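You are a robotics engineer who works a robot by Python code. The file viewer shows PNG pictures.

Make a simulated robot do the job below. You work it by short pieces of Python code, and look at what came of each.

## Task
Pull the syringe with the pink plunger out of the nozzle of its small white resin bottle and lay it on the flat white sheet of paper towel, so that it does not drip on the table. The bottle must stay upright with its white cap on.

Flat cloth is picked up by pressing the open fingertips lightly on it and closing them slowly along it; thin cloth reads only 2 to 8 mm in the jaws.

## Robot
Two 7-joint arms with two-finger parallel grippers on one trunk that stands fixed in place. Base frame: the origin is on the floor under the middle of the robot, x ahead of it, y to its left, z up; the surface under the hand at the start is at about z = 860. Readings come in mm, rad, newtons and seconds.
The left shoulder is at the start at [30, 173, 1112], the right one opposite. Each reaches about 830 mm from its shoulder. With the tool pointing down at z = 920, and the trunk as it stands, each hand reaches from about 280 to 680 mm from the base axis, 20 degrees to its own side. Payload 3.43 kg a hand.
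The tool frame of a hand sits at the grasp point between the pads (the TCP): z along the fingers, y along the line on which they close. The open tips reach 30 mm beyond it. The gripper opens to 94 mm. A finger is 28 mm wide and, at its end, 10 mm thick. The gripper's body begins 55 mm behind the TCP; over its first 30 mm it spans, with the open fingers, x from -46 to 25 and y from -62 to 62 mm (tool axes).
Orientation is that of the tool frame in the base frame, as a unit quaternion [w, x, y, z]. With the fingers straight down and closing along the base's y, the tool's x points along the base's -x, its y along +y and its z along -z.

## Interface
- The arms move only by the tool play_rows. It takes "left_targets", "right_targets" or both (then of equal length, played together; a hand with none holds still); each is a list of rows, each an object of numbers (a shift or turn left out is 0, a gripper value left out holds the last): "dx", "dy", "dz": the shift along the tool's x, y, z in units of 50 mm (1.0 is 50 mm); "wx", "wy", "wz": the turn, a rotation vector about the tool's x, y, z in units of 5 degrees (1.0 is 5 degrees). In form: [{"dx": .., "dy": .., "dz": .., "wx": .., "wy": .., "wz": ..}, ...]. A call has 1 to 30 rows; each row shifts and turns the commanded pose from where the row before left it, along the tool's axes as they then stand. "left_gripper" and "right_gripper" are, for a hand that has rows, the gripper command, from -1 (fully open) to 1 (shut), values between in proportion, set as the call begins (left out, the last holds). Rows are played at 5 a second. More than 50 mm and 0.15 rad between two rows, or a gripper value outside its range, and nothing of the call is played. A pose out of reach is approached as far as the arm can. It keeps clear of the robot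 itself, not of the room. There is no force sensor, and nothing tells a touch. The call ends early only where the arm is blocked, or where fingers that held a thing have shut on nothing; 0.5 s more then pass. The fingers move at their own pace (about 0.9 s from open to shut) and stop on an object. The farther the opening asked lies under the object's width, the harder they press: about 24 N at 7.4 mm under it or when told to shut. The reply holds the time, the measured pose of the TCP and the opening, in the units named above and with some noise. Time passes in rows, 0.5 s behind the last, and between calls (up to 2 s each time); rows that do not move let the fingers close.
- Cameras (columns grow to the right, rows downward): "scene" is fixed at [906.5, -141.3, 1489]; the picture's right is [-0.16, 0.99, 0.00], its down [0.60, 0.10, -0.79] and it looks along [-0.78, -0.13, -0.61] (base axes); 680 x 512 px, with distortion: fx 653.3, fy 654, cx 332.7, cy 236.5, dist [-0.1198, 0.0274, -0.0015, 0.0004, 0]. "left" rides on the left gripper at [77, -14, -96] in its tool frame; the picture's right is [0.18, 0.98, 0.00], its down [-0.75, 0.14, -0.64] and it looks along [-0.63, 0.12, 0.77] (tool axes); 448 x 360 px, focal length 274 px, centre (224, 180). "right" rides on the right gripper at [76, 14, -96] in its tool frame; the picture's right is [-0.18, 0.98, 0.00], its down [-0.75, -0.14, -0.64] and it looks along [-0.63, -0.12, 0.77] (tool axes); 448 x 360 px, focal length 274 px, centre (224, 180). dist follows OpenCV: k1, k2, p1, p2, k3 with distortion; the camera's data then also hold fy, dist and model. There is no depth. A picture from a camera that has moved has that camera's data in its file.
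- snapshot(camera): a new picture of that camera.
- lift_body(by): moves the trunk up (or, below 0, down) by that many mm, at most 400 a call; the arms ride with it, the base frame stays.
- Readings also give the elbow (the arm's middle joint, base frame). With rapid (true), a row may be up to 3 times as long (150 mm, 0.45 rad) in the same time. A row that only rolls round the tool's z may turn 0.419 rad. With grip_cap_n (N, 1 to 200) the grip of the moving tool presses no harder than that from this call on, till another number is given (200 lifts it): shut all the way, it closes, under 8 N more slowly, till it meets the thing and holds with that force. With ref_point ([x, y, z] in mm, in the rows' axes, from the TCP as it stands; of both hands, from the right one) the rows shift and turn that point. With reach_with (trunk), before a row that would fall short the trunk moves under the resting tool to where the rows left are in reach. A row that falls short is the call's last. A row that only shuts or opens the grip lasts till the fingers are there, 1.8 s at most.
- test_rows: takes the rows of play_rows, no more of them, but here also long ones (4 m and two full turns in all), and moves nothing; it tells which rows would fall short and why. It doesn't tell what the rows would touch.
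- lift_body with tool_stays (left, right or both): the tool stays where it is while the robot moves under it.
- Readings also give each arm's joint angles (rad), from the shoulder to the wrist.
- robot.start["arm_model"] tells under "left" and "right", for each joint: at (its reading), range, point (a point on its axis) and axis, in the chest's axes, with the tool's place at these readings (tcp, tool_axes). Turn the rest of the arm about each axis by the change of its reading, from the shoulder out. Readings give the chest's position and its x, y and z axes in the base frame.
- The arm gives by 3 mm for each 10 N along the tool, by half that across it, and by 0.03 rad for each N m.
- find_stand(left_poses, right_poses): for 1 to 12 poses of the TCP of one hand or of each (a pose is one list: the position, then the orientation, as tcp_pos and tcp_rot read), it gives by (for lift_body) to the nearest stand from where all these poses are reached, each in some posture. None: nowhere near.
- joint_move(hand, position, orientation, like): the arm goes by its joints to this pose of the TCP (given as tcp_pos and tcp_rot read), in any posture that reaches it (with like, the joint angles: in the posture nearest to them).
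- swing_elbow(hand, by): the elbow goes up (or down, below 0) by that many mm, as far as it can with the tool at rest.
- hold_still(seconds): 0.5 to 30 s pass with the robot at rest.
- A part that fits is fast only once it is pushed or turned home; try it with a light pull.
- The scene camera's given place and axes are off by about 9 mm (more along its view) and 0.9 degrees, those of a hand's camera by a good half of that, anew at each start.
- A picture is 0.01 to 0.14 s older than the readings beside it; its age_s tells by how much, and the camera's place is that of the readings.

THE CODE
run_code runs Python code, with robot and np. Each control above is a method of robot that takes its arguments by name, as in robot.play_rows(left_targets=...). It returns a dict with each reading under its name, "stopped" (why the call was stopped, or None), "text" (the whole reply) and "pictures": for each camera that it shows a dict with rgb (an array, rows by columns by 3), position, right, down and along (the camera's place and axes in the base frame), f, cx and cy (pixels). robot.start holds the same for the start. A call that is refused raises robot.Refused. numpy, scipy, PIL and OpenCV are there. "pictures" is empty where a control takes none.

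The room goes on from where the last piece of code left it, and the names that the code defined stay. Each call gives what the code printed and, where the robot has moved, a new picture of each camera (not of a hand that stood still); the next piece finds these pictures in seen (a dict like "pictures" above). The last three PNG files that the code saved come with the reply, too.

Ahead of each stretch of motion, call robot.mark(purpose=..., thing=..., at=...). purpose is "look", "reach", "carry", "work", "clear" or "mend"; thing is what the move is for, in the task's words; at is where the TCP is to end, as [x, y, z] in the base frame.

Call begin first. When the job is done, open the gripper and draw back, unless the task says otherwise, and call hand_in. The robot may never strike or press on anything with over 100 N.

Request:
begin()

```text
The code runs in /workdir/runs/start0.
time: 0.0
left_tcp_pos: [429.0, -22.4, 1194.4]
left_tcp_rot: [0.0, 0.0, 1.0, 0.001]
left_width: 93.8
left_joint angles: [-0.604, 0.532, 0.017, 1.349, -0.293, 1.475, 0.679]
left_elbow: [189.1, 158.9, 1390.1]
right_tcp_pos: [400.4, -456.2, 1164.8]
right_tcp_rot: [0.0, 0.0, 1.0, 0.0]
right_width: 94.2
right_joint angles: [0.379, 0.248, -0.086, 1.326, -0.295, 1.415, -0.436]
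right_elbow: [135.8, -320.7, 1388.1]
trunk travel left (down, up): [-229.0, 181.0]
chest position: [0.5, -0.2, 1112.7]
chest axes: [[1.0, 0.0, 0.0], [0.0, 1.0, 0.0], [0.0, 0.0, 1.0]]
at 0 s; pictures: scene, right, left
```

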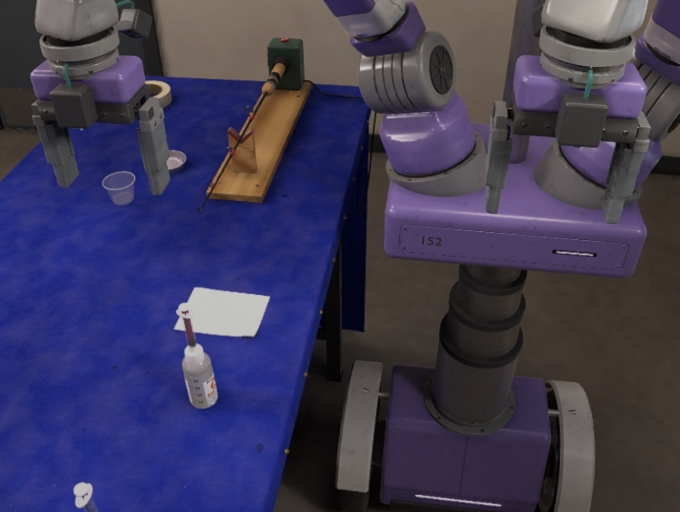

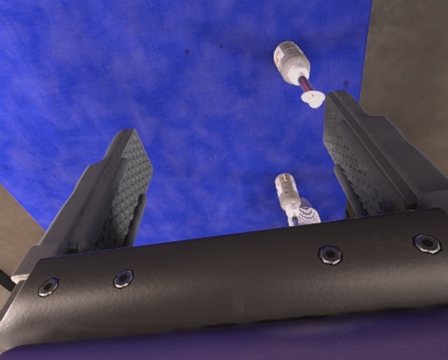

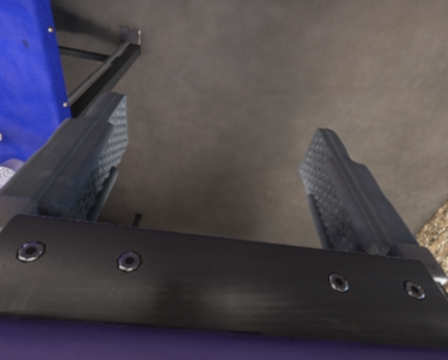

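```python
from PIL import Image
import cv2, json
S=robot.start
print(S.keys())
for k,p in S['pictures'].items():
    print(k,{a:(b if a!='rgb' else b.shape) for a,b in p.items()})
print(S['arm_model'])
def crop(img,box,s,name):
    im=Image.fromarray(img).crop(box); im=im.resize((im.width*s,im.height*s),Image.BICUBIC); im.save(name)
crop(S['pictures']['scene']['rgb'],(150,270,290,420),6,'a.png')
crop(S['pictures']['right']['rgb'],(250,20,370,240),5,'b.png')
crop(S['pictures']['scene']['rgb'],(0,0,680,512),2,'c.png')
```

```text
dict_keys(['stopped', 'text', 'time', 'left_tcp_pos', 'left_tcp_rot', 'left_width', 'left_joint angles', 'left_elbow', 'right_tcp_pos', 'right_tcp_rot', 'right_width', 'right_joint angles', 'right_elbow', 'trunk travel left (down, up)', 'chest position', 'chest axes', 'pictures', 'arm_model'])
scene {'position': array([ 906.5, -141.3, 1489. ]), 'right': array([-0.1611,  0.9869,  0.    ]), 'down': array([ 0.6021,  0.0983, -0.7923]), 'along': array([-0.782 , -0.1276, -0.6101]), 'f': 653.3, 'cx': 332.7, 'cy': 236.5, 'fy': 654.0, 'dist': array([-0.1198,  0.0274, -0.0015,  0.0004,  0.    ]), 'model': 'radial', 'age_s': 0.029, 'rgb': (512, 680, 3)}
right {'position': array([ 323.8, -442. , 1261. ]), 'right': array([1.824e-01, 9.832e-01, 4.000e-04]), 'down': array([ 0.7536, -0.1401,  0.6423]), 'along': array([ 0.6315, -0.1169, -0.7665]), 'f': 273.9, 'cx': 224.0, 'cy': 180.0, 'age_s': 0.031, 'rgb': (360, 448, 3)}
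left {'position': array([ 351.9,  -36.4, 1290.9]), 'right': array([-0.1839,  0.9829,  0.0011]), 'down': array([0.7538, 0.1403, 0.642 ]), 'along': array([ 0.6308,  0.1189, -0.7667]), 'f': 273.9, 'cx': 224.0, 'cy': 180.0, 'age_s': 0.031, 'rgb': (360, 448, 3)}
{'left': {'at': [-0.60336, 0.53215, 0.01763, 1.34862, -0.29322, 1.47411, 0.67946], 'range': [[-2.25147, 2.25147], [-1.46608, 2.05949], [-2.56563, 2.56563], [0.03491, 2.56563], [-2.86234, 2.86234], [-2.00713, 2.00713], [-3.00197, 3.00197]], 'point': [[30.0, 119.2, -148.5], [30.0, 173.4, 0.0], [70.4, 175.9, 87.8], [189.5, 158.6, 282.0], [272.3, 104.9, 306.6], [429.0, -21.7, 287.1], [429.0, -21.7, 217.1]], 'axis': [[0.0, 0.3429, 0.9394], [0.5674, 0.7735, -0.2824], [-0.4179, -0.025, -0.9082], [0.5799, 0.7622, -0.2878], [-0.7743, 0.6255, 0.0965], [0.6284, 0.7779, -0.0001], [0.0, 0.0001, 1.0]], 'slides': [False, False, False, False, False, False, False], 'tcp': [429.0, -21.7, 82.1], 'tool_axes': [[-1.0, 0.0, 0.0], [0.0, 1.0, -0.0001], [0.0, -0.0001, -1.0]]}, 'right': {'at': [0.37909, 0.24749, -0.08535, 1.32628, -0.29479, 1.41546, -0.43668], 'range': [[-2.25147, 2.25147], [-1.46608, 2.05949], [-2.56563, 2.56563], [0.03491, 2.56563], [-2.86234, 2.86234], [-2.00713, 2.00713], [-3.00197, 3.00197]], 'point': [[30.0, -119.2, -148.5], [30.0, -173.4, 0.0], [52.0, -213.8, 85.1], [134.1, -319.7, 270.2], [219.7, -371.0, 289.0], [400.9, -455.6, 257.7], [400.9, -455.6, 187.7]], 'axis': [[0.0, 0.3429, -0.9394], [0.37, 0.8727, 0.3186], [0.2275, -0.4176, 0.8797], [0.4454, 0.848, 0.2873], [0.8953, -0.4178, -0.1548], [0.423, 0.9061, 0.0002], [0.0001, 0.0002, -1.0]], 'slides': [False, False, False, False, False, False, False], 'tcp': [400.9, -455.5, 52.7], 'tool_axes': [[-1.0, 0.0001, -0.0001], [0.0001, 1.0, 0.0002], [0.0001, 0.0002, -1.0]]}}
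at 0 s; pictures: a.png, b.png, c.png
```

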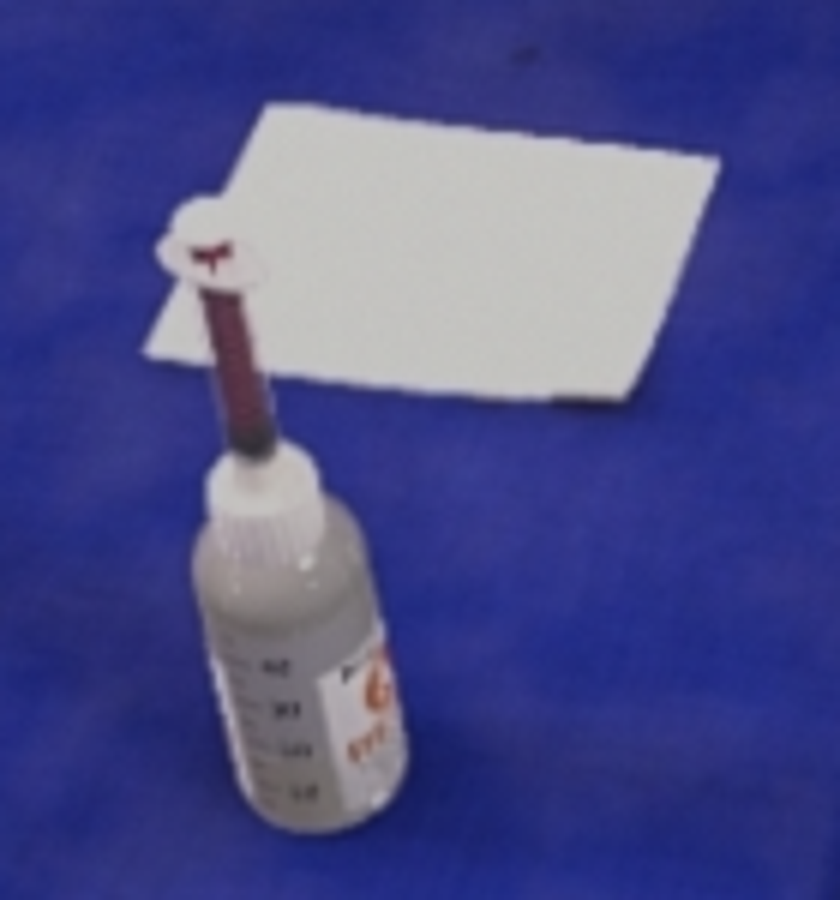

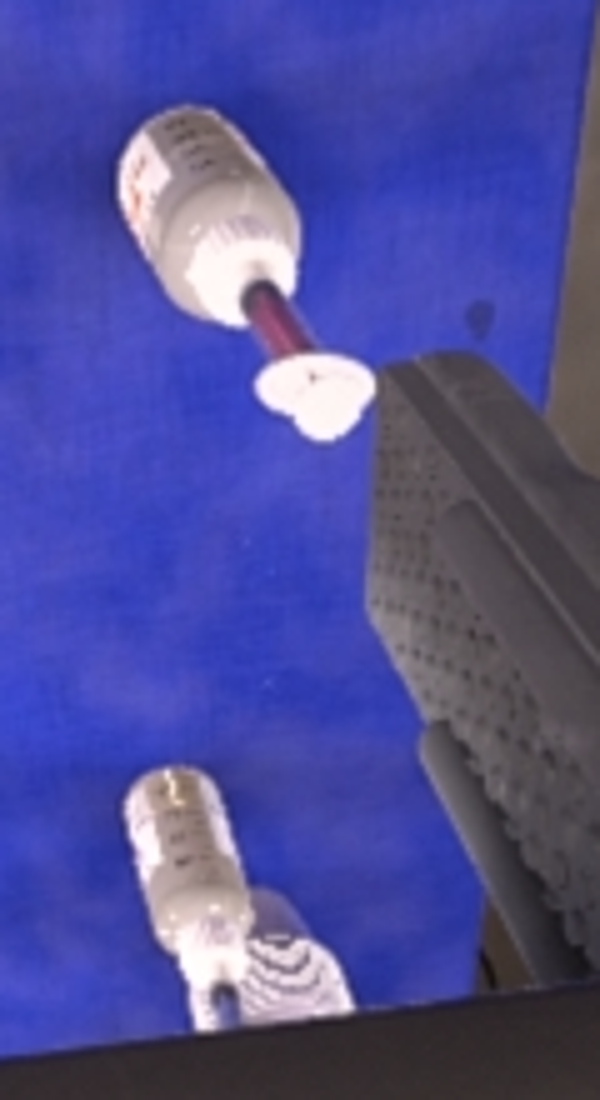

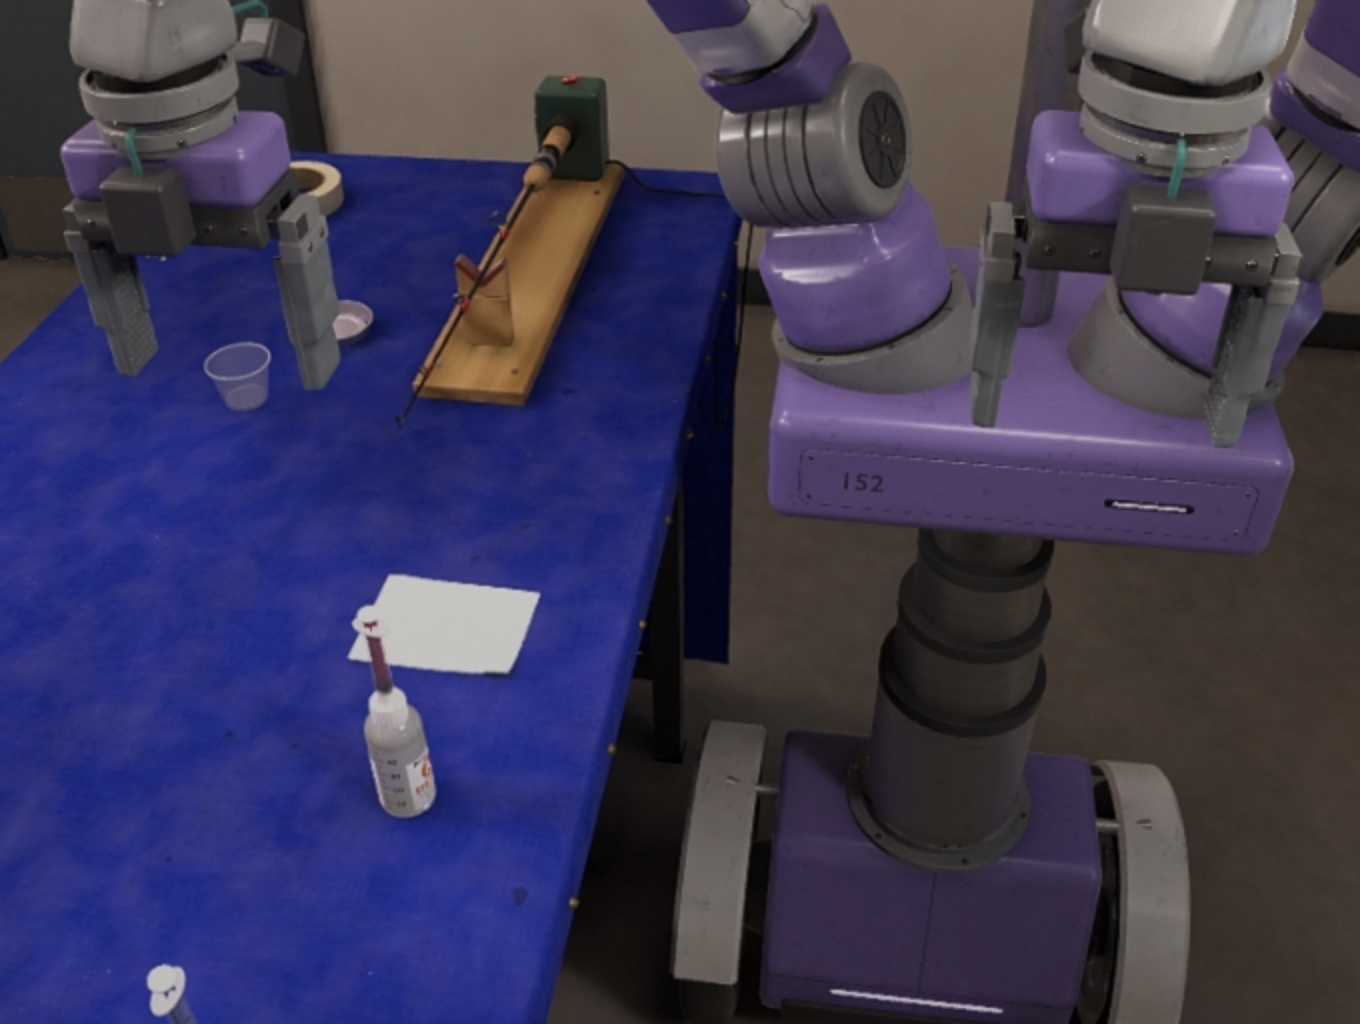

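```python
from scipy.spatial.transform import Rotation as Rot
def ray(p,u,v):
    K=np.array([[p['f'],0,p['cx']],[0,p.get('fy',p['f']),p['cy']],[0,0,1]])
    d=p.get('dist',None)
    if d is not None:
        x,y=cv2.undistortPoints(np.array([[[u,v]]],float),K,np.array(d))[0,0]
    else: x,y=(u-p['cx'])/p['f'],(v-p['cy'])/p['f']
    r=np.array(p['right'])*x+np.array(p['down'])*y+np.array(p['along'])
    return np.array(p['position'],float),r/np.linalg.norm(r)
def onz(p,u,v,z):
    o,r=ray(p,u,v); return o+r*(z-o[2])/r[2]
def proj(p,X):
    X=np.atleast_2d(np.array(X,float))-p['position']
    c=np.stack([X@p['right'],X@p['down'],X@p['along']],1)
    K=np.array([[p['f'],0,p['cx']],[0,p.get('fy',p['f']),p['cy']],[0,0,1]])
    return cv2.projectPoints(c,np.zeros(3),np.zeros(3),K,np.array(p.get('dist',np.zeros(5))))[0].reshape(-1,2)
def tri(*obs):
    A=np.zeros((3,3));b=np.zeros(3);R=[]
    for p,u,v in obs:
        o,r=ray(p,u,v);M=np.eye(3)-np.outer(r,r);A+=M;b+=M@o;R.append((o,M))
    X=np.linalg.solve(A,b)
    return X,[round(np.linalg.norm(M@(X-o)),1) for o,M in R]
np.set_printoptions(precision=3,suppress=True)
sc=S['pictures']['scene'];rc=S['pictures']['right'];lc=S['pictures']['left']
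A=lambda x,y:(sc,150+x/6-.5,270+y/6-.5)
B=lambda x,y:(rc,250+x/5-.5,20+y/5-.5)
print('thumb',tri(A(205,222),B(327,412)))
print('flange',tri(A(212,258),B(315,385)))
print('piston',tri(A(253,442),B(260,300)))
print('cap top',tri(A(263,480),B(245,280)))
print('stain',tri((sc,259.5,447.5),B(480,320)))
for z in (850,860,870):
  print(z,'base',onz(*A(323,765),z),onz(*B(185,160),z))
for q in [(267,103),(720,158),(628,400),(143,353)]: print('towel',onz(*A(*q),860))
for q in [(277,505),(307,370),(345,210),(370,110)]: print('edge',onz(sc,*q,860))
print('b2',onz(*B(172,800),860), onz(sc,83,488,1000))
print('cup',onz(sc,122,199,860),'rodtip',onz(sc,199,213,930),'board',onz(sc,210,198,860),onz(sc,262,202,860))
```

```text
thumb (array([ 445.756, -376.331, 1016.764]), [np.float64(1.7), np.float64(1.7)])
flange (array([ 444.73 , -376.508, 1007.112]), [np.float64(1.4), np.float64(1.4)])
piston (array([ 444.952, -376.294,  960.119]), [np.float64(2.1), np.float64(2.1)])
cap top (array([ 444.148, -376.761,  948.779]), [np.float64(2.5), np.float64(2.5)])
stain (array([ 501.244, -292.516,  864.498]), [np.float64(2.5), np.float64(2.5)])
850 base [ 431.605 -379.706  850.   ] [ 446.81  -375.339  850.   ]
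860 base [ 439.037 -375.975  860.   ] [ 443.817 -376.961  860.   ]
870 base [ 446.469 -372.244  870.   ] [ 440.824 -378.583  870.   ]
towel [ 249.674 -451.354  860.   ]
towel [ 250.372 -338.961  860.   ]
towel [ 330.152 -340.613  860.   ]
towel [ 334.761 -451.963  860.   ]
edge [ 563.087 -256.31   860.   ]
edge [ 375.881 -260.517  860.   ]
edge [  25.641 -264.273  860.   ]
edge [-345.519 -265.541  860.   ]
b2 [ 673.827 -390.607  860.   ] [ 654.629 -394.58  1000.   ]
cup [  54.506 -649.451  860.   ] rodtip [ 165.794 -462.547  930.   ] board [  27.498 -498.226  860.   ] [  25.031 -406.711  860.   ]
at 0 s; pictures: none, as the robot has not moved
```

```python
def avg(cam,n=6):
    L=[robot.snapshot(camera=cam) for i in range(n)]
    P=[l['pictures'][cam] for l in L]
    p=dict(P[-1]); p['rgb']=np.mean([q['rgb'].astype(float) for q in P],0).round().astype(np.uint8)
    for k in ('position','right','down','along'): p[k]=np.mean([q[k] for q in P],0)
    return p,L
sc0,L=avg('scene'); rc0,L2=avg('right'); lc0,L3=avg('left')
print(L[-1]['text'])
def gcrop(img,box,s,name,step=10,pts=None,gamma=1.0):
    from PIL import ImageDraw
    if gamma!=1: img=(255*(img/255.)**gamma).astype(np.uint8)
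    im=Image.fromarray(img).crop(box); im=im.resize((im.width*s,im.height*s),Image.BICUBIC)
    d=ImageDraw.Draw(im)
    for u in range((box[0]//step+1)*step,box[2],step):
        x=(u-box[0]+.5)*s; d.line([(x,0),(x,8)],fill=(255,255,0)); d.text((x+2,8),str(u),fill=(255,255,0))
    for v in range((box[1]//step+1)*step,box[3],step):
        y=(v-box[1]+.5)*s; d.line([(0,y),(8,y)],fill=(255,255,0)); d.text((10,y-5),str(v),fill=(255,255,0))
    if pts is not None:
        for u,v in pts:
            x=(u-box[0]+.5)*s;y=(v-box[1]+.5)*s; d.ellipse([x-2,y-2,x+2,y+2],fill=(0,255,0))
    im.save(name)
gcrop(sc0['rgb'],(165,295,235,415),9,'a.png',gamma=1.5)
gcrop(rc0['rgb'],(265,32,345,117),11,'b.png',gamma=1.8)
gcrop(rc0['rgb'],(80,70,400,260),4,'c.png',step=20,gamma=0.7)
print(proj(sc0,rc0['position']),proj(sc0,lc0['position']))
```

```text
taken
[[128.099  34.589]] [[559.999  39.716]]
at 0 s; pictures: a.png, b.png, c.png
```

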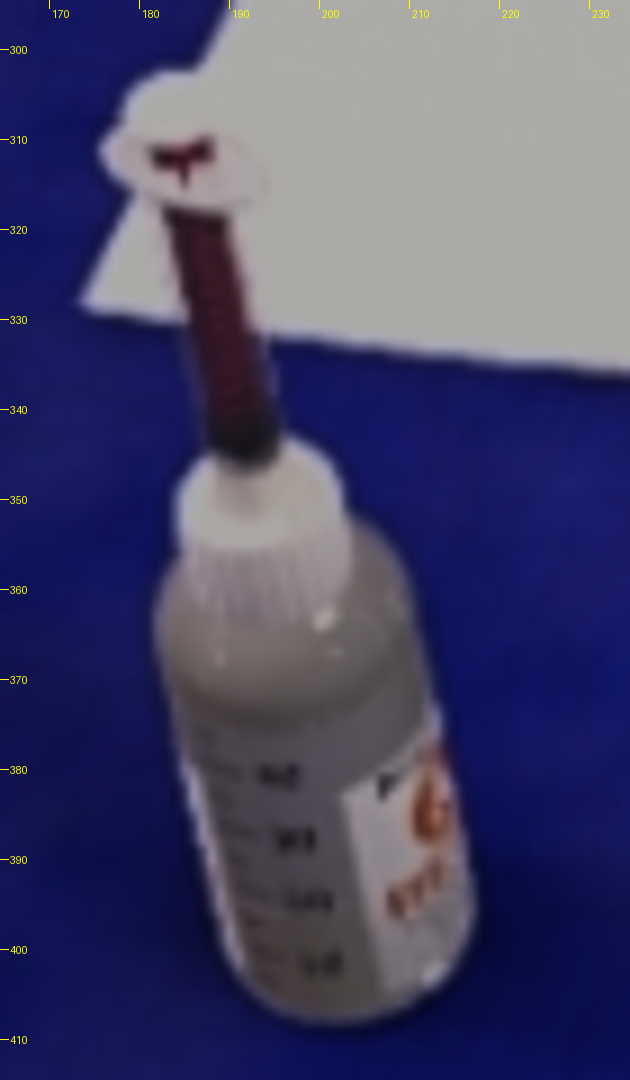

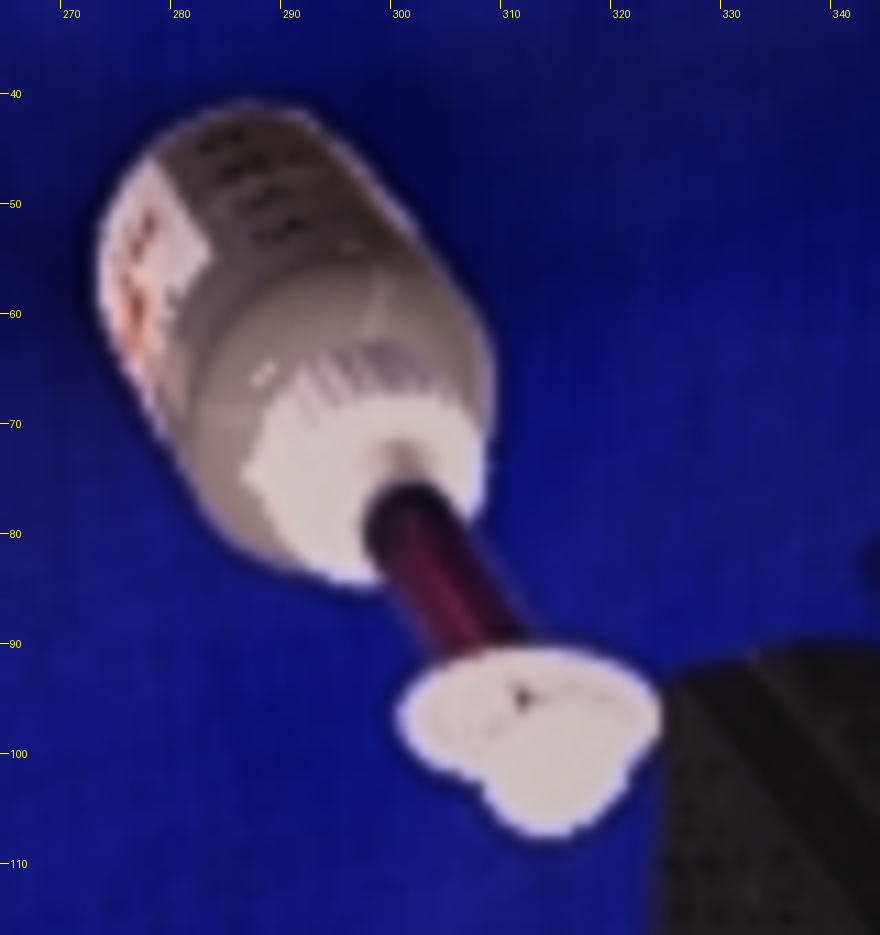

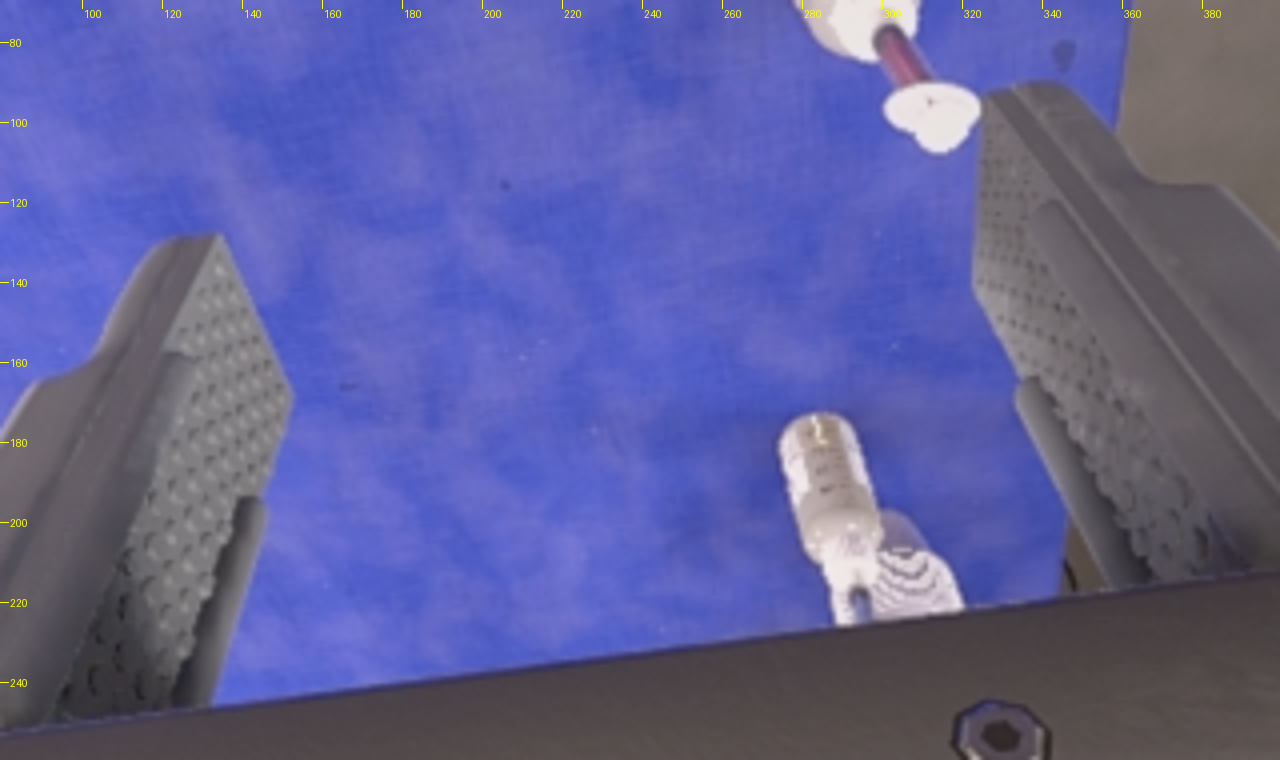

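```python
def q2R(q): return Rot.from_quat([q[1],q[2],q[3],q[0]]).as_matrix()
def R2q(R):
    x,y,z,w=Rot.from_matrix(R).as_quat(); return [w,x,y,z]
def pose(r,h): return np.array(r[h+'_tcp_pos'],float),q2R(r[h+'_tcp_rot'])
def onplane(p,u,v,P0,n):
    o,r=ray(p,u,v); return o+r*((P0-o)@n)/(r@n)
pR,RR=pose(S,'right'); pL,RL=pose(S,'left')
for (u,v,y) in [(134,127.5,-47),(153,169,-47),(325,93,47),(322.5,141,47),(127,160,-47),(146,196,-47),(338,122,47),(333,168,47)]:
    X=onplane(rc0,u,v,pR+RR[:,1]*y,RR[:,1]); print((u,v),RR.T@(X-pR))
for u,v in [(300.5,97),(324.5,96)]: print('flange rc',onz(rc0,u,v,1007))
for u,v in [(175.5,311),(194.3,315)]: print('flange sc',onz(sc0,u,v,1007))
def tips(p,R,w=94): return [p+R@np.array([x,y,30]) for x in(-14,14) for y in (-w/2,w/2)]
gcrop(sc0['rgb'],(20,90,190,205),7,'a.png',pts=proj(sc0,tips(pR,RR)),gamma=.7)
gcrop(sc0['rgb'],(480,95,660,230),7,'b.png',pts=proj(sc0,tips(pL,RL)),gamma=.7)
gcrop(lc0['rgb'],(60,70,380,260),4,'c.png',step=20,pts=proj(lc0,tips(pL,RL)),gamma=.7)
print(proj(sc0,tips(pR,RR)),proj(sc0,tips(pL,RL)),proj(rc0,tips(pR,RR)),proj(lc0,tips(pL,RL)))
```

```text
(134, 127.5) [ 13.325 -47.     35.61 ]
(153, 169) [-15.994 -47.     36.25 ]
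(325, 93) [24.669 47.    13.494]
(322.5, 141) [ 1.218 47.    13.439]
(127, 160) [  7.729 -47.     13.259]
(146, 196) [-17.612 -47.     13.954]
(338, 122) [20.793 47.    -4.28 ]
(333, 168) [-1.869 47.    -3.301]
flange rc [ 443.814 -389.097 1007.   ]
flange rc [ 447.015 -366.374 1007.   ]
flange sc [ 443.517 -385.961 1007.   ]
flange sc [ 445.858 -364.144 1007.   ]
[[ 58.364 185.668]
 [144.309 193.622]
 [ 71.236 171.116]
 [154.892 178.405]] [[503.954 219.082]
 [615.277 229.603]
 [502.504 200.667]
 [609.613 210.634]] [[149.707 172.846]
 [312.904 148.293]
 [130.794 131.665]
 [314.211 100.417]] [[134.398 148.677]
 [297.072 173.367]
 [133.103 101.031]
 [315.832 132.401]]
at 0 s; pictures: a.png, b.png, c.png
```

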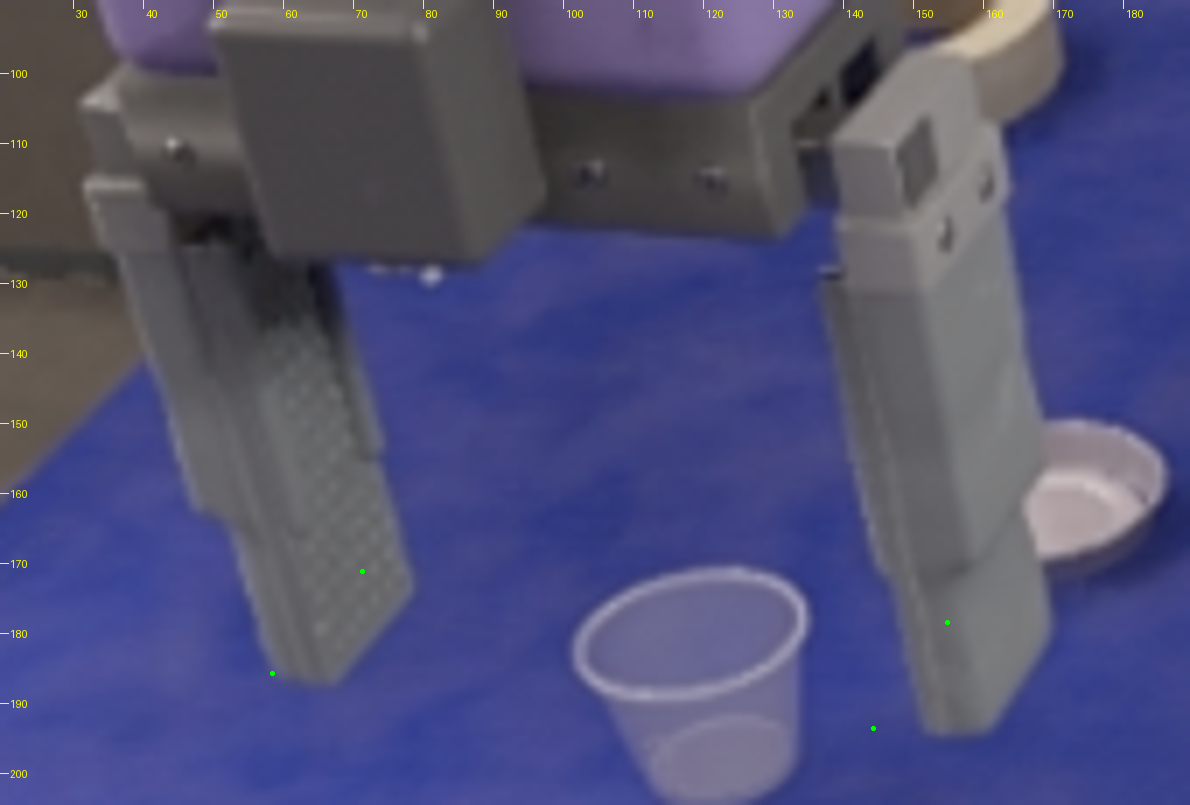

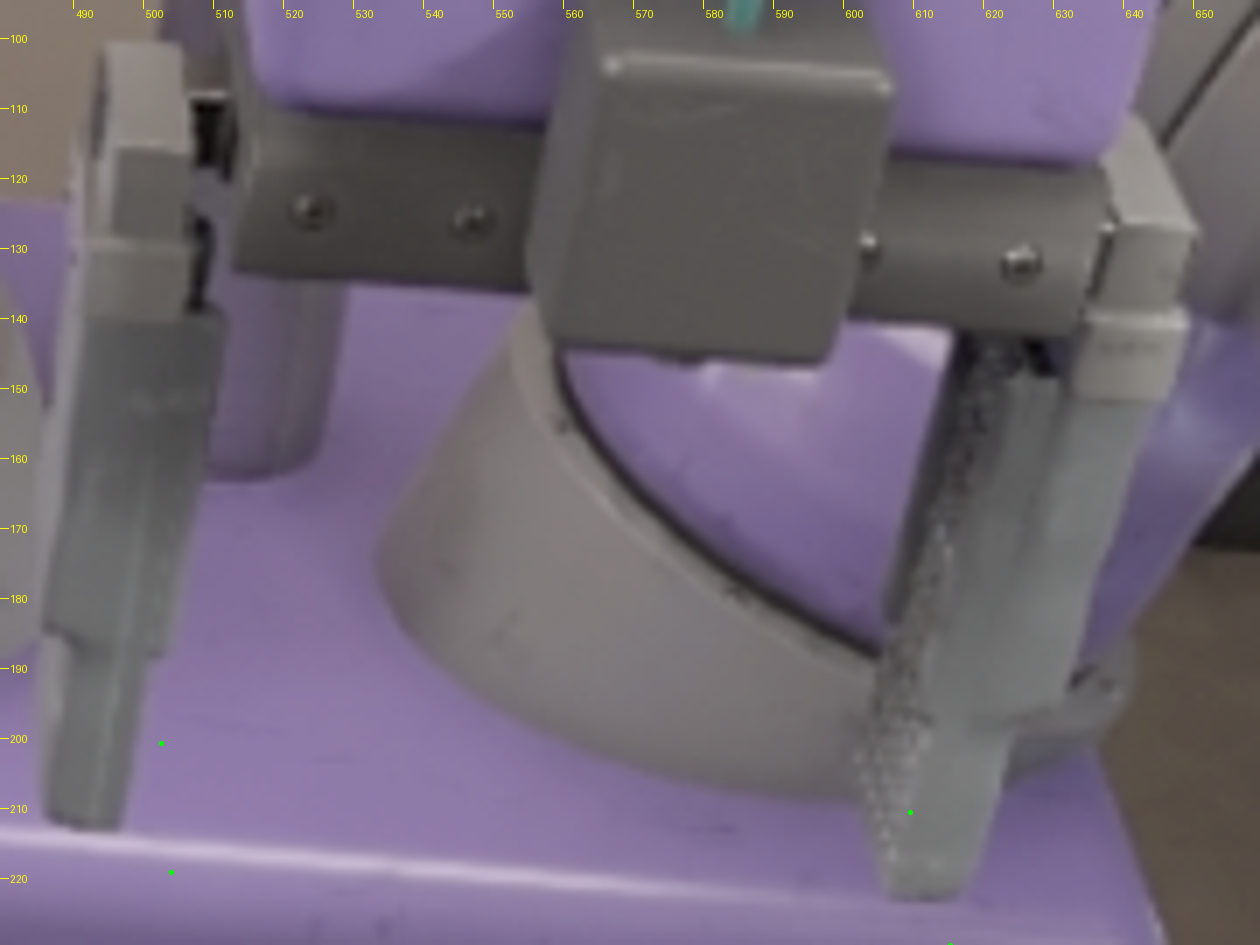

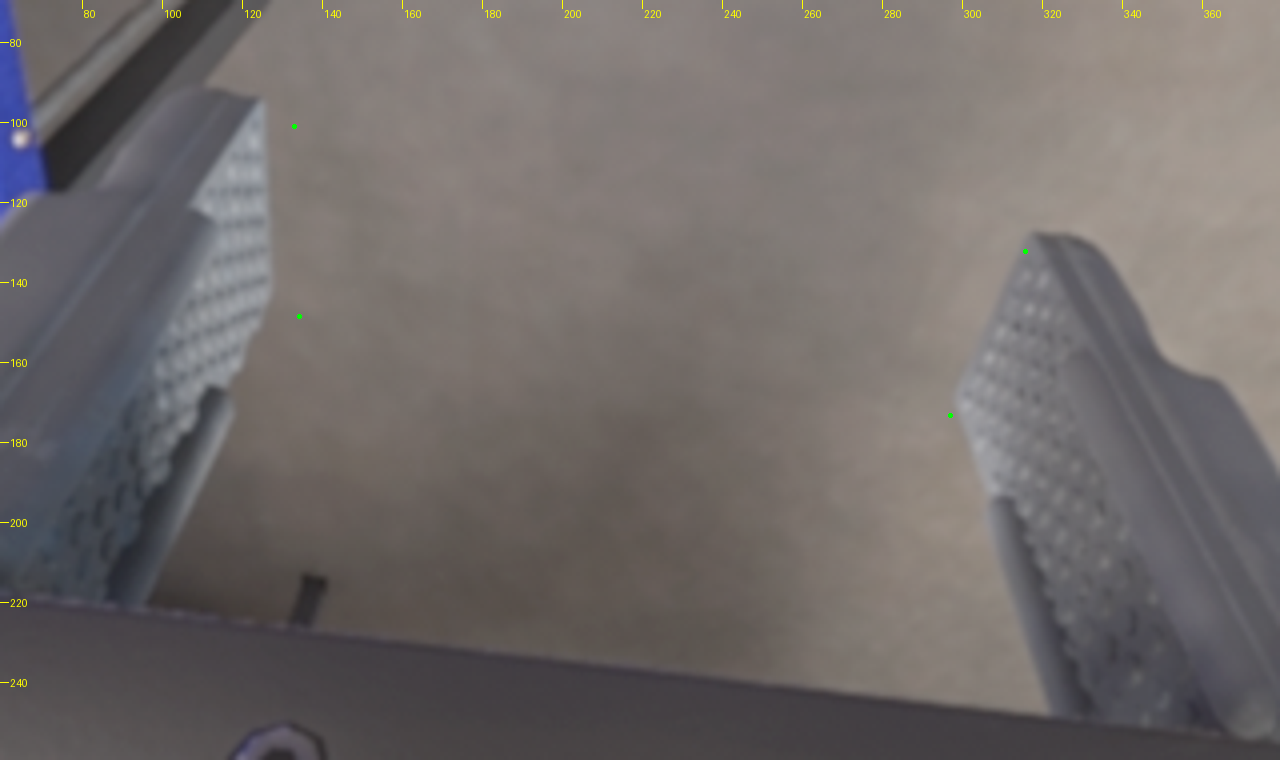

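```python
from scipy.optimize import least_squares
CAL={k:np.zeros(6) for k in('scene','right','left')}
def fix(p,c):
    if isinstance(c,str): c=CAL[c]
    M=np.stack([p['right'],p['down'],p['along']],1); U,_,Vt=np.linalg.svd(M); M=U@Vt
    M2=M@Rot.from_rotvec(c[3:]).as_matrix()
    q=dict(p); q['position']=p['position']+M@c[:3]; q['right'],q['down'],q['along']=M2.T; return q
OBS=[]  # (cam, pic, uv, point or name, sigma)
def T(p,R,x,y,z=30): return p+R@np.array([x,y,z],float)
OBS+=[('scene',sc0,(67,187),T(pR,RR,-14,-47),1.2),('scene',sc0,(78.5,173.5),T(pR,RR,14,-47),1.2),('scene',sc0,(151,194),T(pR,RR,-14,47),1.2),
 ('scene',sc0,(496.5,212.7),T(pL,RL,-14,-47),1.2),('scene',sc0,(606,222.5),T(pL,RL,-14,47),1.2),('scene',sc0,(601.5,204),T(pL,RL,14,47),1.5),
 ('right',rc0,(134,127.5),T(pR,RR,14,-47),1.2),('right',rc0,(153,169),T(pR,RR,-14,-47),1.2),('right',rc0,(325,93),T(pR,RR,14,47),1.2),('right',rc0,(322.5,141),T(pR,RR,-14,47),1.2),
 ('left',lc0,(125,94),T(pL,RL,14,-47),1.2),('left',lc0,(127.5,142),T(pL,RL,-14,-47),1.2),('left',lc0,(317,127.5),T(pL,RL,14,47),1.2),('left',lc0,(298,168),T(pL,RL,-14,47),1.2),
 ('scene',sc0,(184.3,306.5),'ax_thumb',.7),('right',rc0,(314.7,101.5),'ax_thumb',.7),
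 ('scene',sc0,(184.9,313),'ax_flange',.6),('right',rc0,(312.5,96.5),'ax_flange',.6),
 ('scene',sc0,(191.6,343),'ax_piston',.8),('right',rc0,(302,79.7),'ax_piston',.8),
 ('scene',sc0,(193.2,349.7),'ax_cap',.8),('right',rc0,(299.5,75.5),'ax_cap',1),
 ('scene',sc0,(259.5,447.5),'stain',.8),('right',rc0,(345.5,83),'stain',.8)]
PT={}
def BA(verbose=True):
    names=sorted({o[3] for o in OBS if isinstance(o[3],str)})
    ax=[n for n in names if n.startswith('ax_')]; fr=[n for n in names if n not in ax]
    def unpack(x):
        c={k:x[6*i:6*i+6] for i,k in enumerate(('scene','right','left'))}
        P={n:np.array([x[18],x[19],x[20+i]]) for i,n in enumerate(ax)}
        k=20+len(ax)
        P.update({n:x[k+3*i:k+3*i+3] for i,n in enumerate(fr)}); return c,P
    def res(x):
        c,P=unpack(x); r=[]
        for cam,p,uv,X,s in OBS:
            X=P[X] if isinstance(X,str) else X
            r+=list((proj(fix(p,c[cam]),X)[0]-uv)/s)
        r+=list(c['scene']/[5,5,9,.01,.01,.01])
        for k in('right','left'): r+=list(c[k]/[3,3,5,.006,.006,.006])
        return np.array(r)
    x0=np.r_[np.zeros(18),445,-376,[980]*len(ax)]
    for n in fr: x0=np.r_[x0,tri(*[(o[1],*o[2]) for o in OBS if isinstance(o[3],str) and o[3]==n])[0]]
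    s=least_squares(res,x0,x_scale='jac'); c,P=unpack(s.x); CAL.update(c); PT.update(P)
    sd=np.sqrt(np.diag(np.linalg.inv(s.jac.T@s.jac)))
    if verbose:
        print('cost',s.cost,'sd xy z',sd[18:21]); [print(k,v[:3],np.degrees(v[3:])) for k,v in c.items()]; [print(k,v) for k,v in P.items()]
        print(np.round(s.fun[:2*len(OBS)],1).reshape(-1,2).tolist())
BA()
scf=fix(sc0,'scene');rcf=fix(rc0,'right')
for q in [(267,103),(720,158),(628,400),(143,353)]: print('towel',onz(scf,*A(*q)[1:],860))
def circ(c,r,n=24): return [np.array(c)+r*np.array([np.cos(a),np.sin(a),0]) for a in np.linspace(0,2*np.pi,n,endpoint=False)]
bx,by=PT['ax_cap'][:2]
M=circ([bx,by,862],17)+circ([bx,by,918],17)+circ(PT['ax_cap'],10.5)+circ(PT['ax_thumb'],6.5)
gcrop(sc0['rgb'],(165,295,235,415),9,'a.png',pts=proj(scf,M))
gcrop(rc0['rgb'],(265,32,345,117),11,'b.png',gamma=1.8,pts=proj(rcf,M))
```

```text
cost 15.282654346481623 sd xy z [0.842 0.663 1.711]
scene [  2.214   0.944 -21.159] [-0.258 -0.271  0.803]
right [-3.576  2.264  4.627] [0.073 0.083 0.257]
left [1.441 1.671 5.921] [-0.165  0.019  0.003]
ax_cap [ 449.941 -381.122  946.01 ]
ax_flange [ 449.941 -381.122 1004.627]
ax_piston [ 449.941 -381.122  957.732]
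ax_thumb [ 449.941 -381.122 1014.539]
stain [ 508.198 -296.151  857.571]
[[0.2, 0.2], [0.7, -0.5], [-0.2, -0.2], [1.4, 0.6], [-0.1, -0.4], [-0.6, -0.1], [0.1, -1.0], [0.3, 0.3], [-0.6, -0.3], [-0.5, 1.6], [0.5, -0.9], [0.3, 1.2], [-0.1, -1.1], [-0.6, 1.2], [-1.1, 0.1], [0.8, -0.6], [0.2, 0.3], [0.2, 0.4], [-0.1, -0.3], [-0.2, -0.5], [-0.1, 0.1], [-0.0, 0.1], [0.1, -0.0], [-0.1, 0.1]]
towel [ 256.832 -457.428  860.   ]
towel [ 259.642 -342.447  860.   ]
towel [ 340.211 -344.696  860.   ]
towel [ 342.983 -458.757  860.   ]
at 0 s; pictures: a.png, b.png
```

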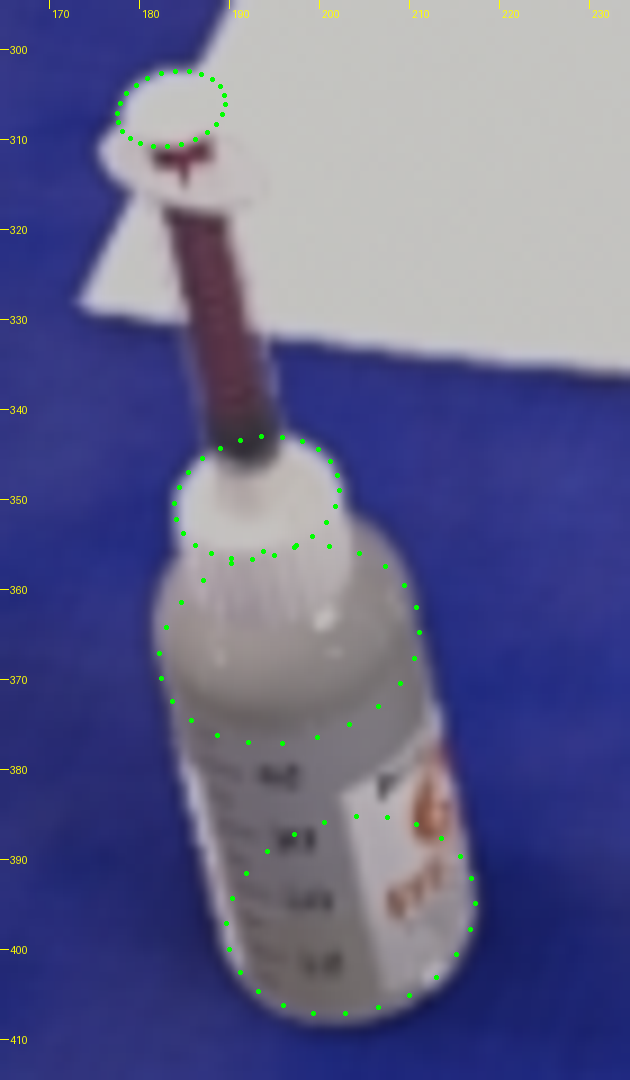

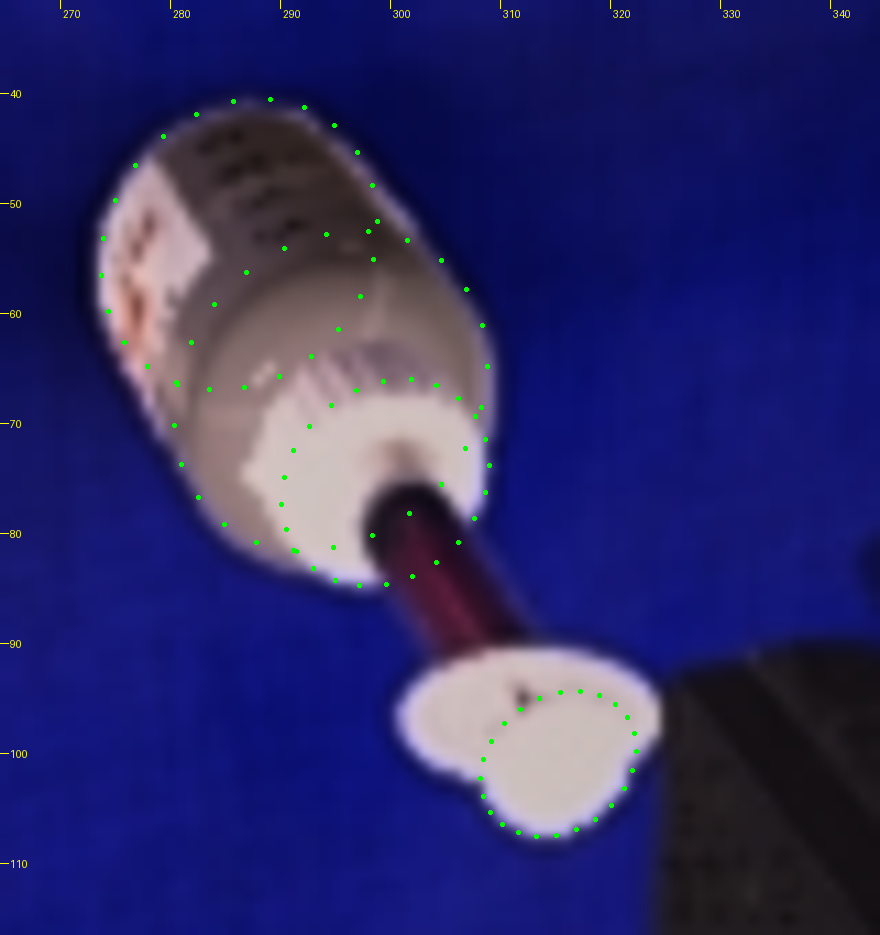

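```python
gcrop(sc0['rgb'],(180,25,330,225),6,'a.png',gamma=.7)
b=onz(scf,245,171,876); print('support base',b)
for z in (900,915,930,945,960): print(z,'notch',onz(scf,240,143,z),'tip',onz(scf,199.5,212,z),'chuck',onz(scf,279,68,z))
print('board',[onz(scf,*q,876) for q in[(207,193),(262,197),(311,84)]])
AM=S['arm_model']
def fk(h,q,chest=np.array([0,0,1112.4])):
    m=AM[h]; R=np.eye(3); t=np.zeros(3); pts=[]
    for i in range(7):
        p=np.array(m['point'][i]); a=np.array(m['axis'][i]); a=a/np.linalg.norm(a)
        pts.append(R@p+t+chest)
        Ri=Rot.from_rotvec(a*(q[i]-m['at'][i])).as_matrix()
        t=R@(p-Ri@p)+t; R=R@Ri
    return R@np.array(m['tcp'])+t+chest, R@np.array(m['tool_axes']).T, pts
def ik(h,p,R,q0):
    lo,hi=np.array(AM[h]['range']).T
    def r(q):
        a,b,_=fk(h,q); return np.r_[(a-p),300*Rot.from_matrix(R.T@b).as_rotvec(),3*(q-q0)]
    s=least_squares(r,np.clip(q0,lo+1e-3,hi-1e-3),bounds=(lo,hi)); return s.x,np.linalg.norm(s.fun[:6])
def ori(az,tilt,up):
    a,t=np.radians([az,tilt]); z=np.array([np.cos(a)*np.cos(t),np.sin(a)*np.cos(t),-np.sin(t)])
    x=np.array([np.cos(a)*np.sin(t),np.sin(a)*np.sin(t),np.cos(t)])*(1 if up else -1)
    return np.stack([x,np.cross(z,x),z],1)
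def slerp(R0,R1,s): return R0@Rot.from_rotvec(s*Rot.from_matrix(R0.T@R1).as_rotvec()).as_matrix()
def rows(p,R,poses):
    out=[]
    for p1,R1 in poses:
        d=R.T@(p1-p)/50; w=np.degrees(Rot.from_matrix(R.T@R1).as_rotvec())/5
        out.append(dict(zip(('dx','dy','dz','wx','wy','wz'),map(float,np.r_[d,w])))); p,R=p1,R1
    return out
def line(p0,R0,p1,R1,n): return [(p0+(p1-p0)*s,slerp(R0,R1,s)) for s in np.arange(1,n+1)/n]
for az,tl in [(10,0),(25,0),(40,0),(10,15),(25,15),(40,15)]:
    R1=ori(az,tl,False); p1=np.array([449,-380,982])-R1[:,2]*60
    q=np.array(S['right_joint angles']); P=line(pR,RR,p1,R1,14); e=0
    for a,b in P: q,er=ik('right',a,b,q); e=max(e,er)
    print(az,tl,q,round(e,2),'elbow',fk('right',q)[2][3],'wrist',fk('right',q)[2][5])
    print(robot.test_rows(right_targets=rows(pR,RR,P))['text'])
```

```text
support base [ -37.753 -457.357  876.   ]
900 notch [ -94.351 -480.008  900.   ] tip [ 127.354 -485.492  900.   ] chuck [-438.919 -484.215  900.   ]
915 notch [ -68.96  -471.432  915.   ] tip [ 147.213 -476.779  915.   ] chuck [-404.931 -475.535  915.   ]
930 notch [ -43.569 -462.857  930.   ] tip [ 167.072 -468.067  930.   ] chuck [-370.942 -466.854  930.   ]
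945 notch [ -18.178 -454.281  945.   ] tip [ 186.931 -459.354  945.   ] chuck [-336.953 -458.174  945.   ]
960 notch [   7.213 -445.706  960.   ] tip [ 206.79  -450.642  960.   ] chuck [-302.965 -449.493  960.   ]
board [array([  39.752, -504.269,  876.   ]), array([  38.928, -406.712,  876.   ]), array([-414.349, -406.295,  876.   ])]
10 0 [ 0.329  0.847 -0.859  2.275  2.144  1.941 -3.002] 0.15 elbow [ 264.541 -342.54  1259.475] wrist [ 188.063 -426.131  982.05 ]
every row is in reach
25 0 [ 1.064  0.645 -0.033  2.03   1.574  1.429 -2.988] 0.05 elbow [ 136.768 -437.458 1267.718] wrist [ 208.867 -492.073  982.025]
every row is in reach
40 0 [ 1.146  0.728  0.097  1.744  1.259  1.453 -2.737] 0.03 elbow [ 132.5   -452.777 1241.599] wrist [ 246.053 -550.401  982.027]
every row is in reach
10 15 [ 0.476  0.448 -0.589  2.34   1.96   1.307 -3.002] 0.23 elbow [ 168.794 -356.761 1341.232] wrist [ 197.011 -424.708 1050.736]
every row is in reach
25 15 [ 0.996  0.446 -0.049  2.097  1.517  1.152 -2.831] 0.04 elbow [ 121.491 -403.716 1321.764] wrist [ 217.057 -488.257 1050.615]
every row is in reach
40 15 [ 1.088  0.549  0.077  1.818  1.169  1.239 -2.606] 0.02 elbow [ 124.558 -425.29  1293.673] wrist [ 252.977 -544.595 1050.614]
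every row is in reach
at 0 s; pictures: scene, a.png
```

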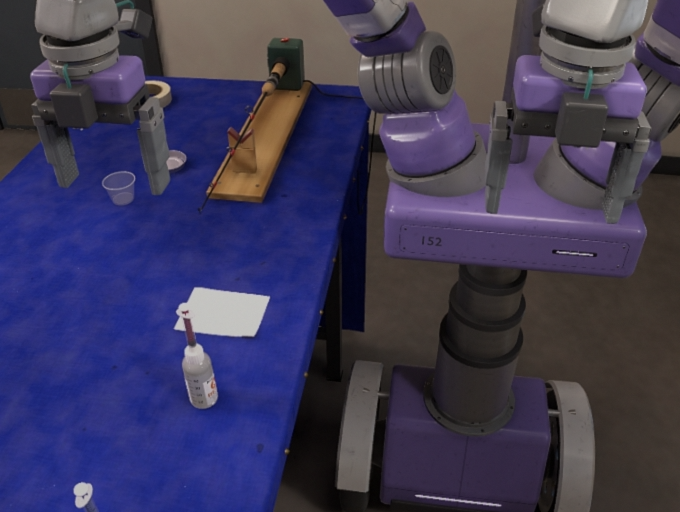

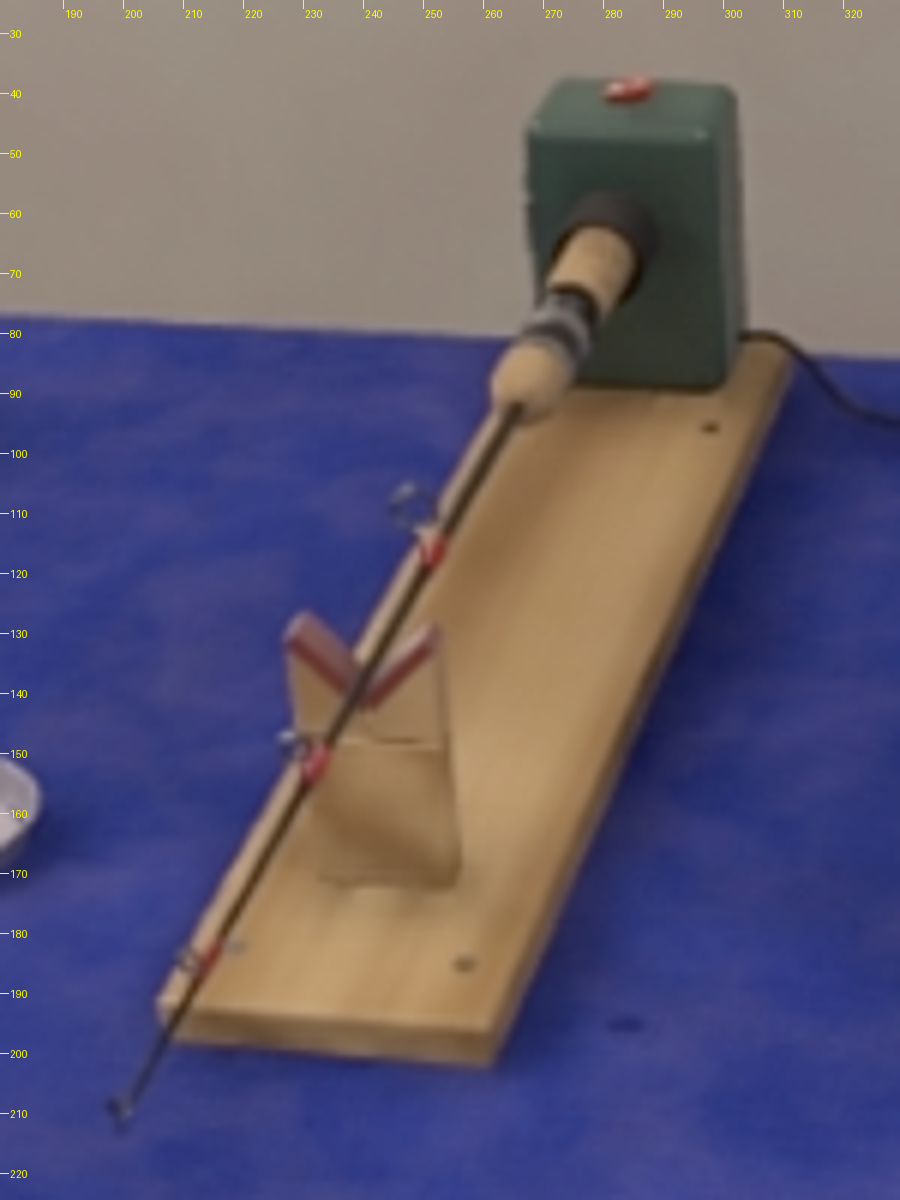

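```python
BX=np.array([449.,-380.])
ROD=np.array([180,-458,942.])
def ease(n):
    s=np.arange(1,n+1)/n; return s*s*(3-2*s)
def bez(P,s):
    P=[np.array(p,float) for p in P]
    while len(P)>1: P=[a+(b-a)*s for a,b in zip(P,P[1:])]
    return P[0]
RRg=ori(30,10,False); RLg=ori(-85,22,True)
pRpre=np.r_[BX,981]-RRg[:,2]*65
pLpre=np.r_[BX,897]-RLg[:,2]*75
n=21
PR=[(bez([pR,pRpre+[-12,-8,70],pRpre],s),slerp(RR,RRg,s)) for s in ease(n)]
PL=[(bez([pL,pLpre-RLg[:,2]*110+[0,0,20],pLpre],s),slerp(RL,RLg,s)) for s in ease(n)]
def check(h,q,P,show=3):
    q=np.array(q)
    for i,(a,b) in enumerate(P):
        q,er=ik(h,a,b,q); pts=fk(h,q)[2]
        if i%show==0 or i==len(P)-1: print(h,i,a.round(),q.round(2),round(er,1),'rod: wrist',round(np.linalg.norm(pts[5]-ROD)),'cam',round(np.linalg.norm(T(a,b,76,14,-96)-ROD)),'elbow',pts[3].round())
    return q
qR=check('right',S['right_joint angles'],PR+[(np.r_[BX,981]-RRg[:,2]*23,RRg)])
qL=check('left',S['left_joint angles'],PL+[(np.r_[BX,897]-RLg[:,2]*12,RLg)])
rr=rows(pR,RR,PR+[(np.r_[BX,981]-RRg[:,2]*23,RRg),(np.r_[BX,1011]-RRg[:,2]*23,RRg),(np.array([300,-400,950.]),ori(65,96,False)),(np.array([300,-400,892.]),ori(65,96,False))])
rl=rows(pL,RL,PL+[(np.r_[BX,897]-RLg[:,2]*12,RLg)]*4)
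def mx(r): return max(np.linalg.norm([x['dx'],x['dy'],x['dz']])*50 for x in r),max(np.radians(5*np.linalg.norm([x['wx'],x['wy'],x['wz']])) for x in r)
print(mx(rr[:n]),mx(rl[:n]))
t=robot.test_rows(right_targets=rr,left_targets=rl); print(t['text'])
```

```text
right 0 [ 400. -456. 1163.] [ 0.38  0.24 -0.09  1.34 -0.29  1.4  -0.44] 0.0 rod: wrist 479 cam 348 elbow [ 132. -320. 1383.]
right 3 [ 397. -450. 1146.] [ 0.43  0.17 -0.08  1.5  -0.2   1.21 -0.53] 0.0 rod: wrist 449 cam 317 elbow [ 109. -317. 1392.]
right 6 [ 393. -439. 1114.] [ 0.52  0.08 -0.1   1.74  0.04  0.91 -0.81] 0.0 rod: wrist 391 cam 260 elbow [  81. -314. 1400.]
right 9 [ 390. -429. 1077.] [ 0.66  0.07 -0.12  1.95  0.58  0.71 -1.47] 0.0 rod: wrist 312 cam 191 elbow [  72. -319. 1399.]
right 12 [ 389. -420. 1041.] [ 0.83  0.18 -0.11  2.06  1.16  0.83 -2.22] 0.0 rod: wrist 228 cam 131 elbow [  89. -347. 1380.]
right 15 [ 391. -415. 1013.] [ 0.96  0.36 -0.08  2.06  1.38  1.08 -2.62] 0.0 rod: wrist 157 cam 105 elbow [ 112. -388. 1342.]
right 18 [ 393. -412.  996.] [ 1.03  0.5  -0.05  2.01  1.42  1.25 -2.79] 0.0 rod: wrist 117 cam 110 elbow [ 125. -415. 1307.]
right 21 [ 429. -391.  985.] [ 0.98  0.58  0.    1.98  1.5   1.21 -2.83] 0.0 rod: wrist 114 cam 152 elbow [ 145. -419. 1290.]
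left 0 [ 429.  -25. 1192.] [-0.6   0.54  0.02  1.35 -0.29  1.47  0.69] 0.0 rod: wrist 677 cam 591 elbow [ 191.  157. 1393.]
left 3 [ 430.  -57. 1156.] [-0.58  0.62  0.02  1.35 -0.18  1.39  0.81] 0.0 rod: wrist 650 cam 551 elbow [ 209.  145. 1381.]
left 6 [ 432. -113. 1096.] [-0.54  0.75  0.04  1.37  0.02  1.2   0.97] 0.0 rod: wrist 605 cam 485 elbow [ 240.  128. 1355.]
left 9 [ 435. -177. 1033.] [-0.46  0.9   0.1   1.41  0.26  0.94  1.09] 0.0 rod: wrist 554 cam 422 elbow [ 274.  115. 1317.]
left 12 [ 438. -236.  980.] [-0.35  1.06  0.24  1.45  0.52  0.64  1.12] 0.0 rod: wrist 504 cam 376 elbow [ 308.  113. 1269.]
left 15 [ 440. -280.  946.] [-0.2   1.25  0.47  1.47  0.72  0.35  1.03] 0.0 rod: wrist 459 cam 348 elbow [ 337.  125. 1207.]
left 18 [ 442. -305.  928.] [-0.05  1.45  0.72  1.48  0.78  0.12  0.92] 0.0 rod: wrist 428 cam 334 elbow [ 352.  141. 1139.]
left 21 [ 448. -369.  901.] [-0.21  1.62  0.72  1.21  0.79  0.14  0.96] 0.0 rod: wrist 377 cam 297 elbow [ 339.   77. 1104.]
(np.float64(13.043842797707272), np.float64(0.10532204984530293)) (np.float64(30.32907090724587), np.float64(0.1394374129220546))
every row is in reach
at 0 s; pictures: scene
```

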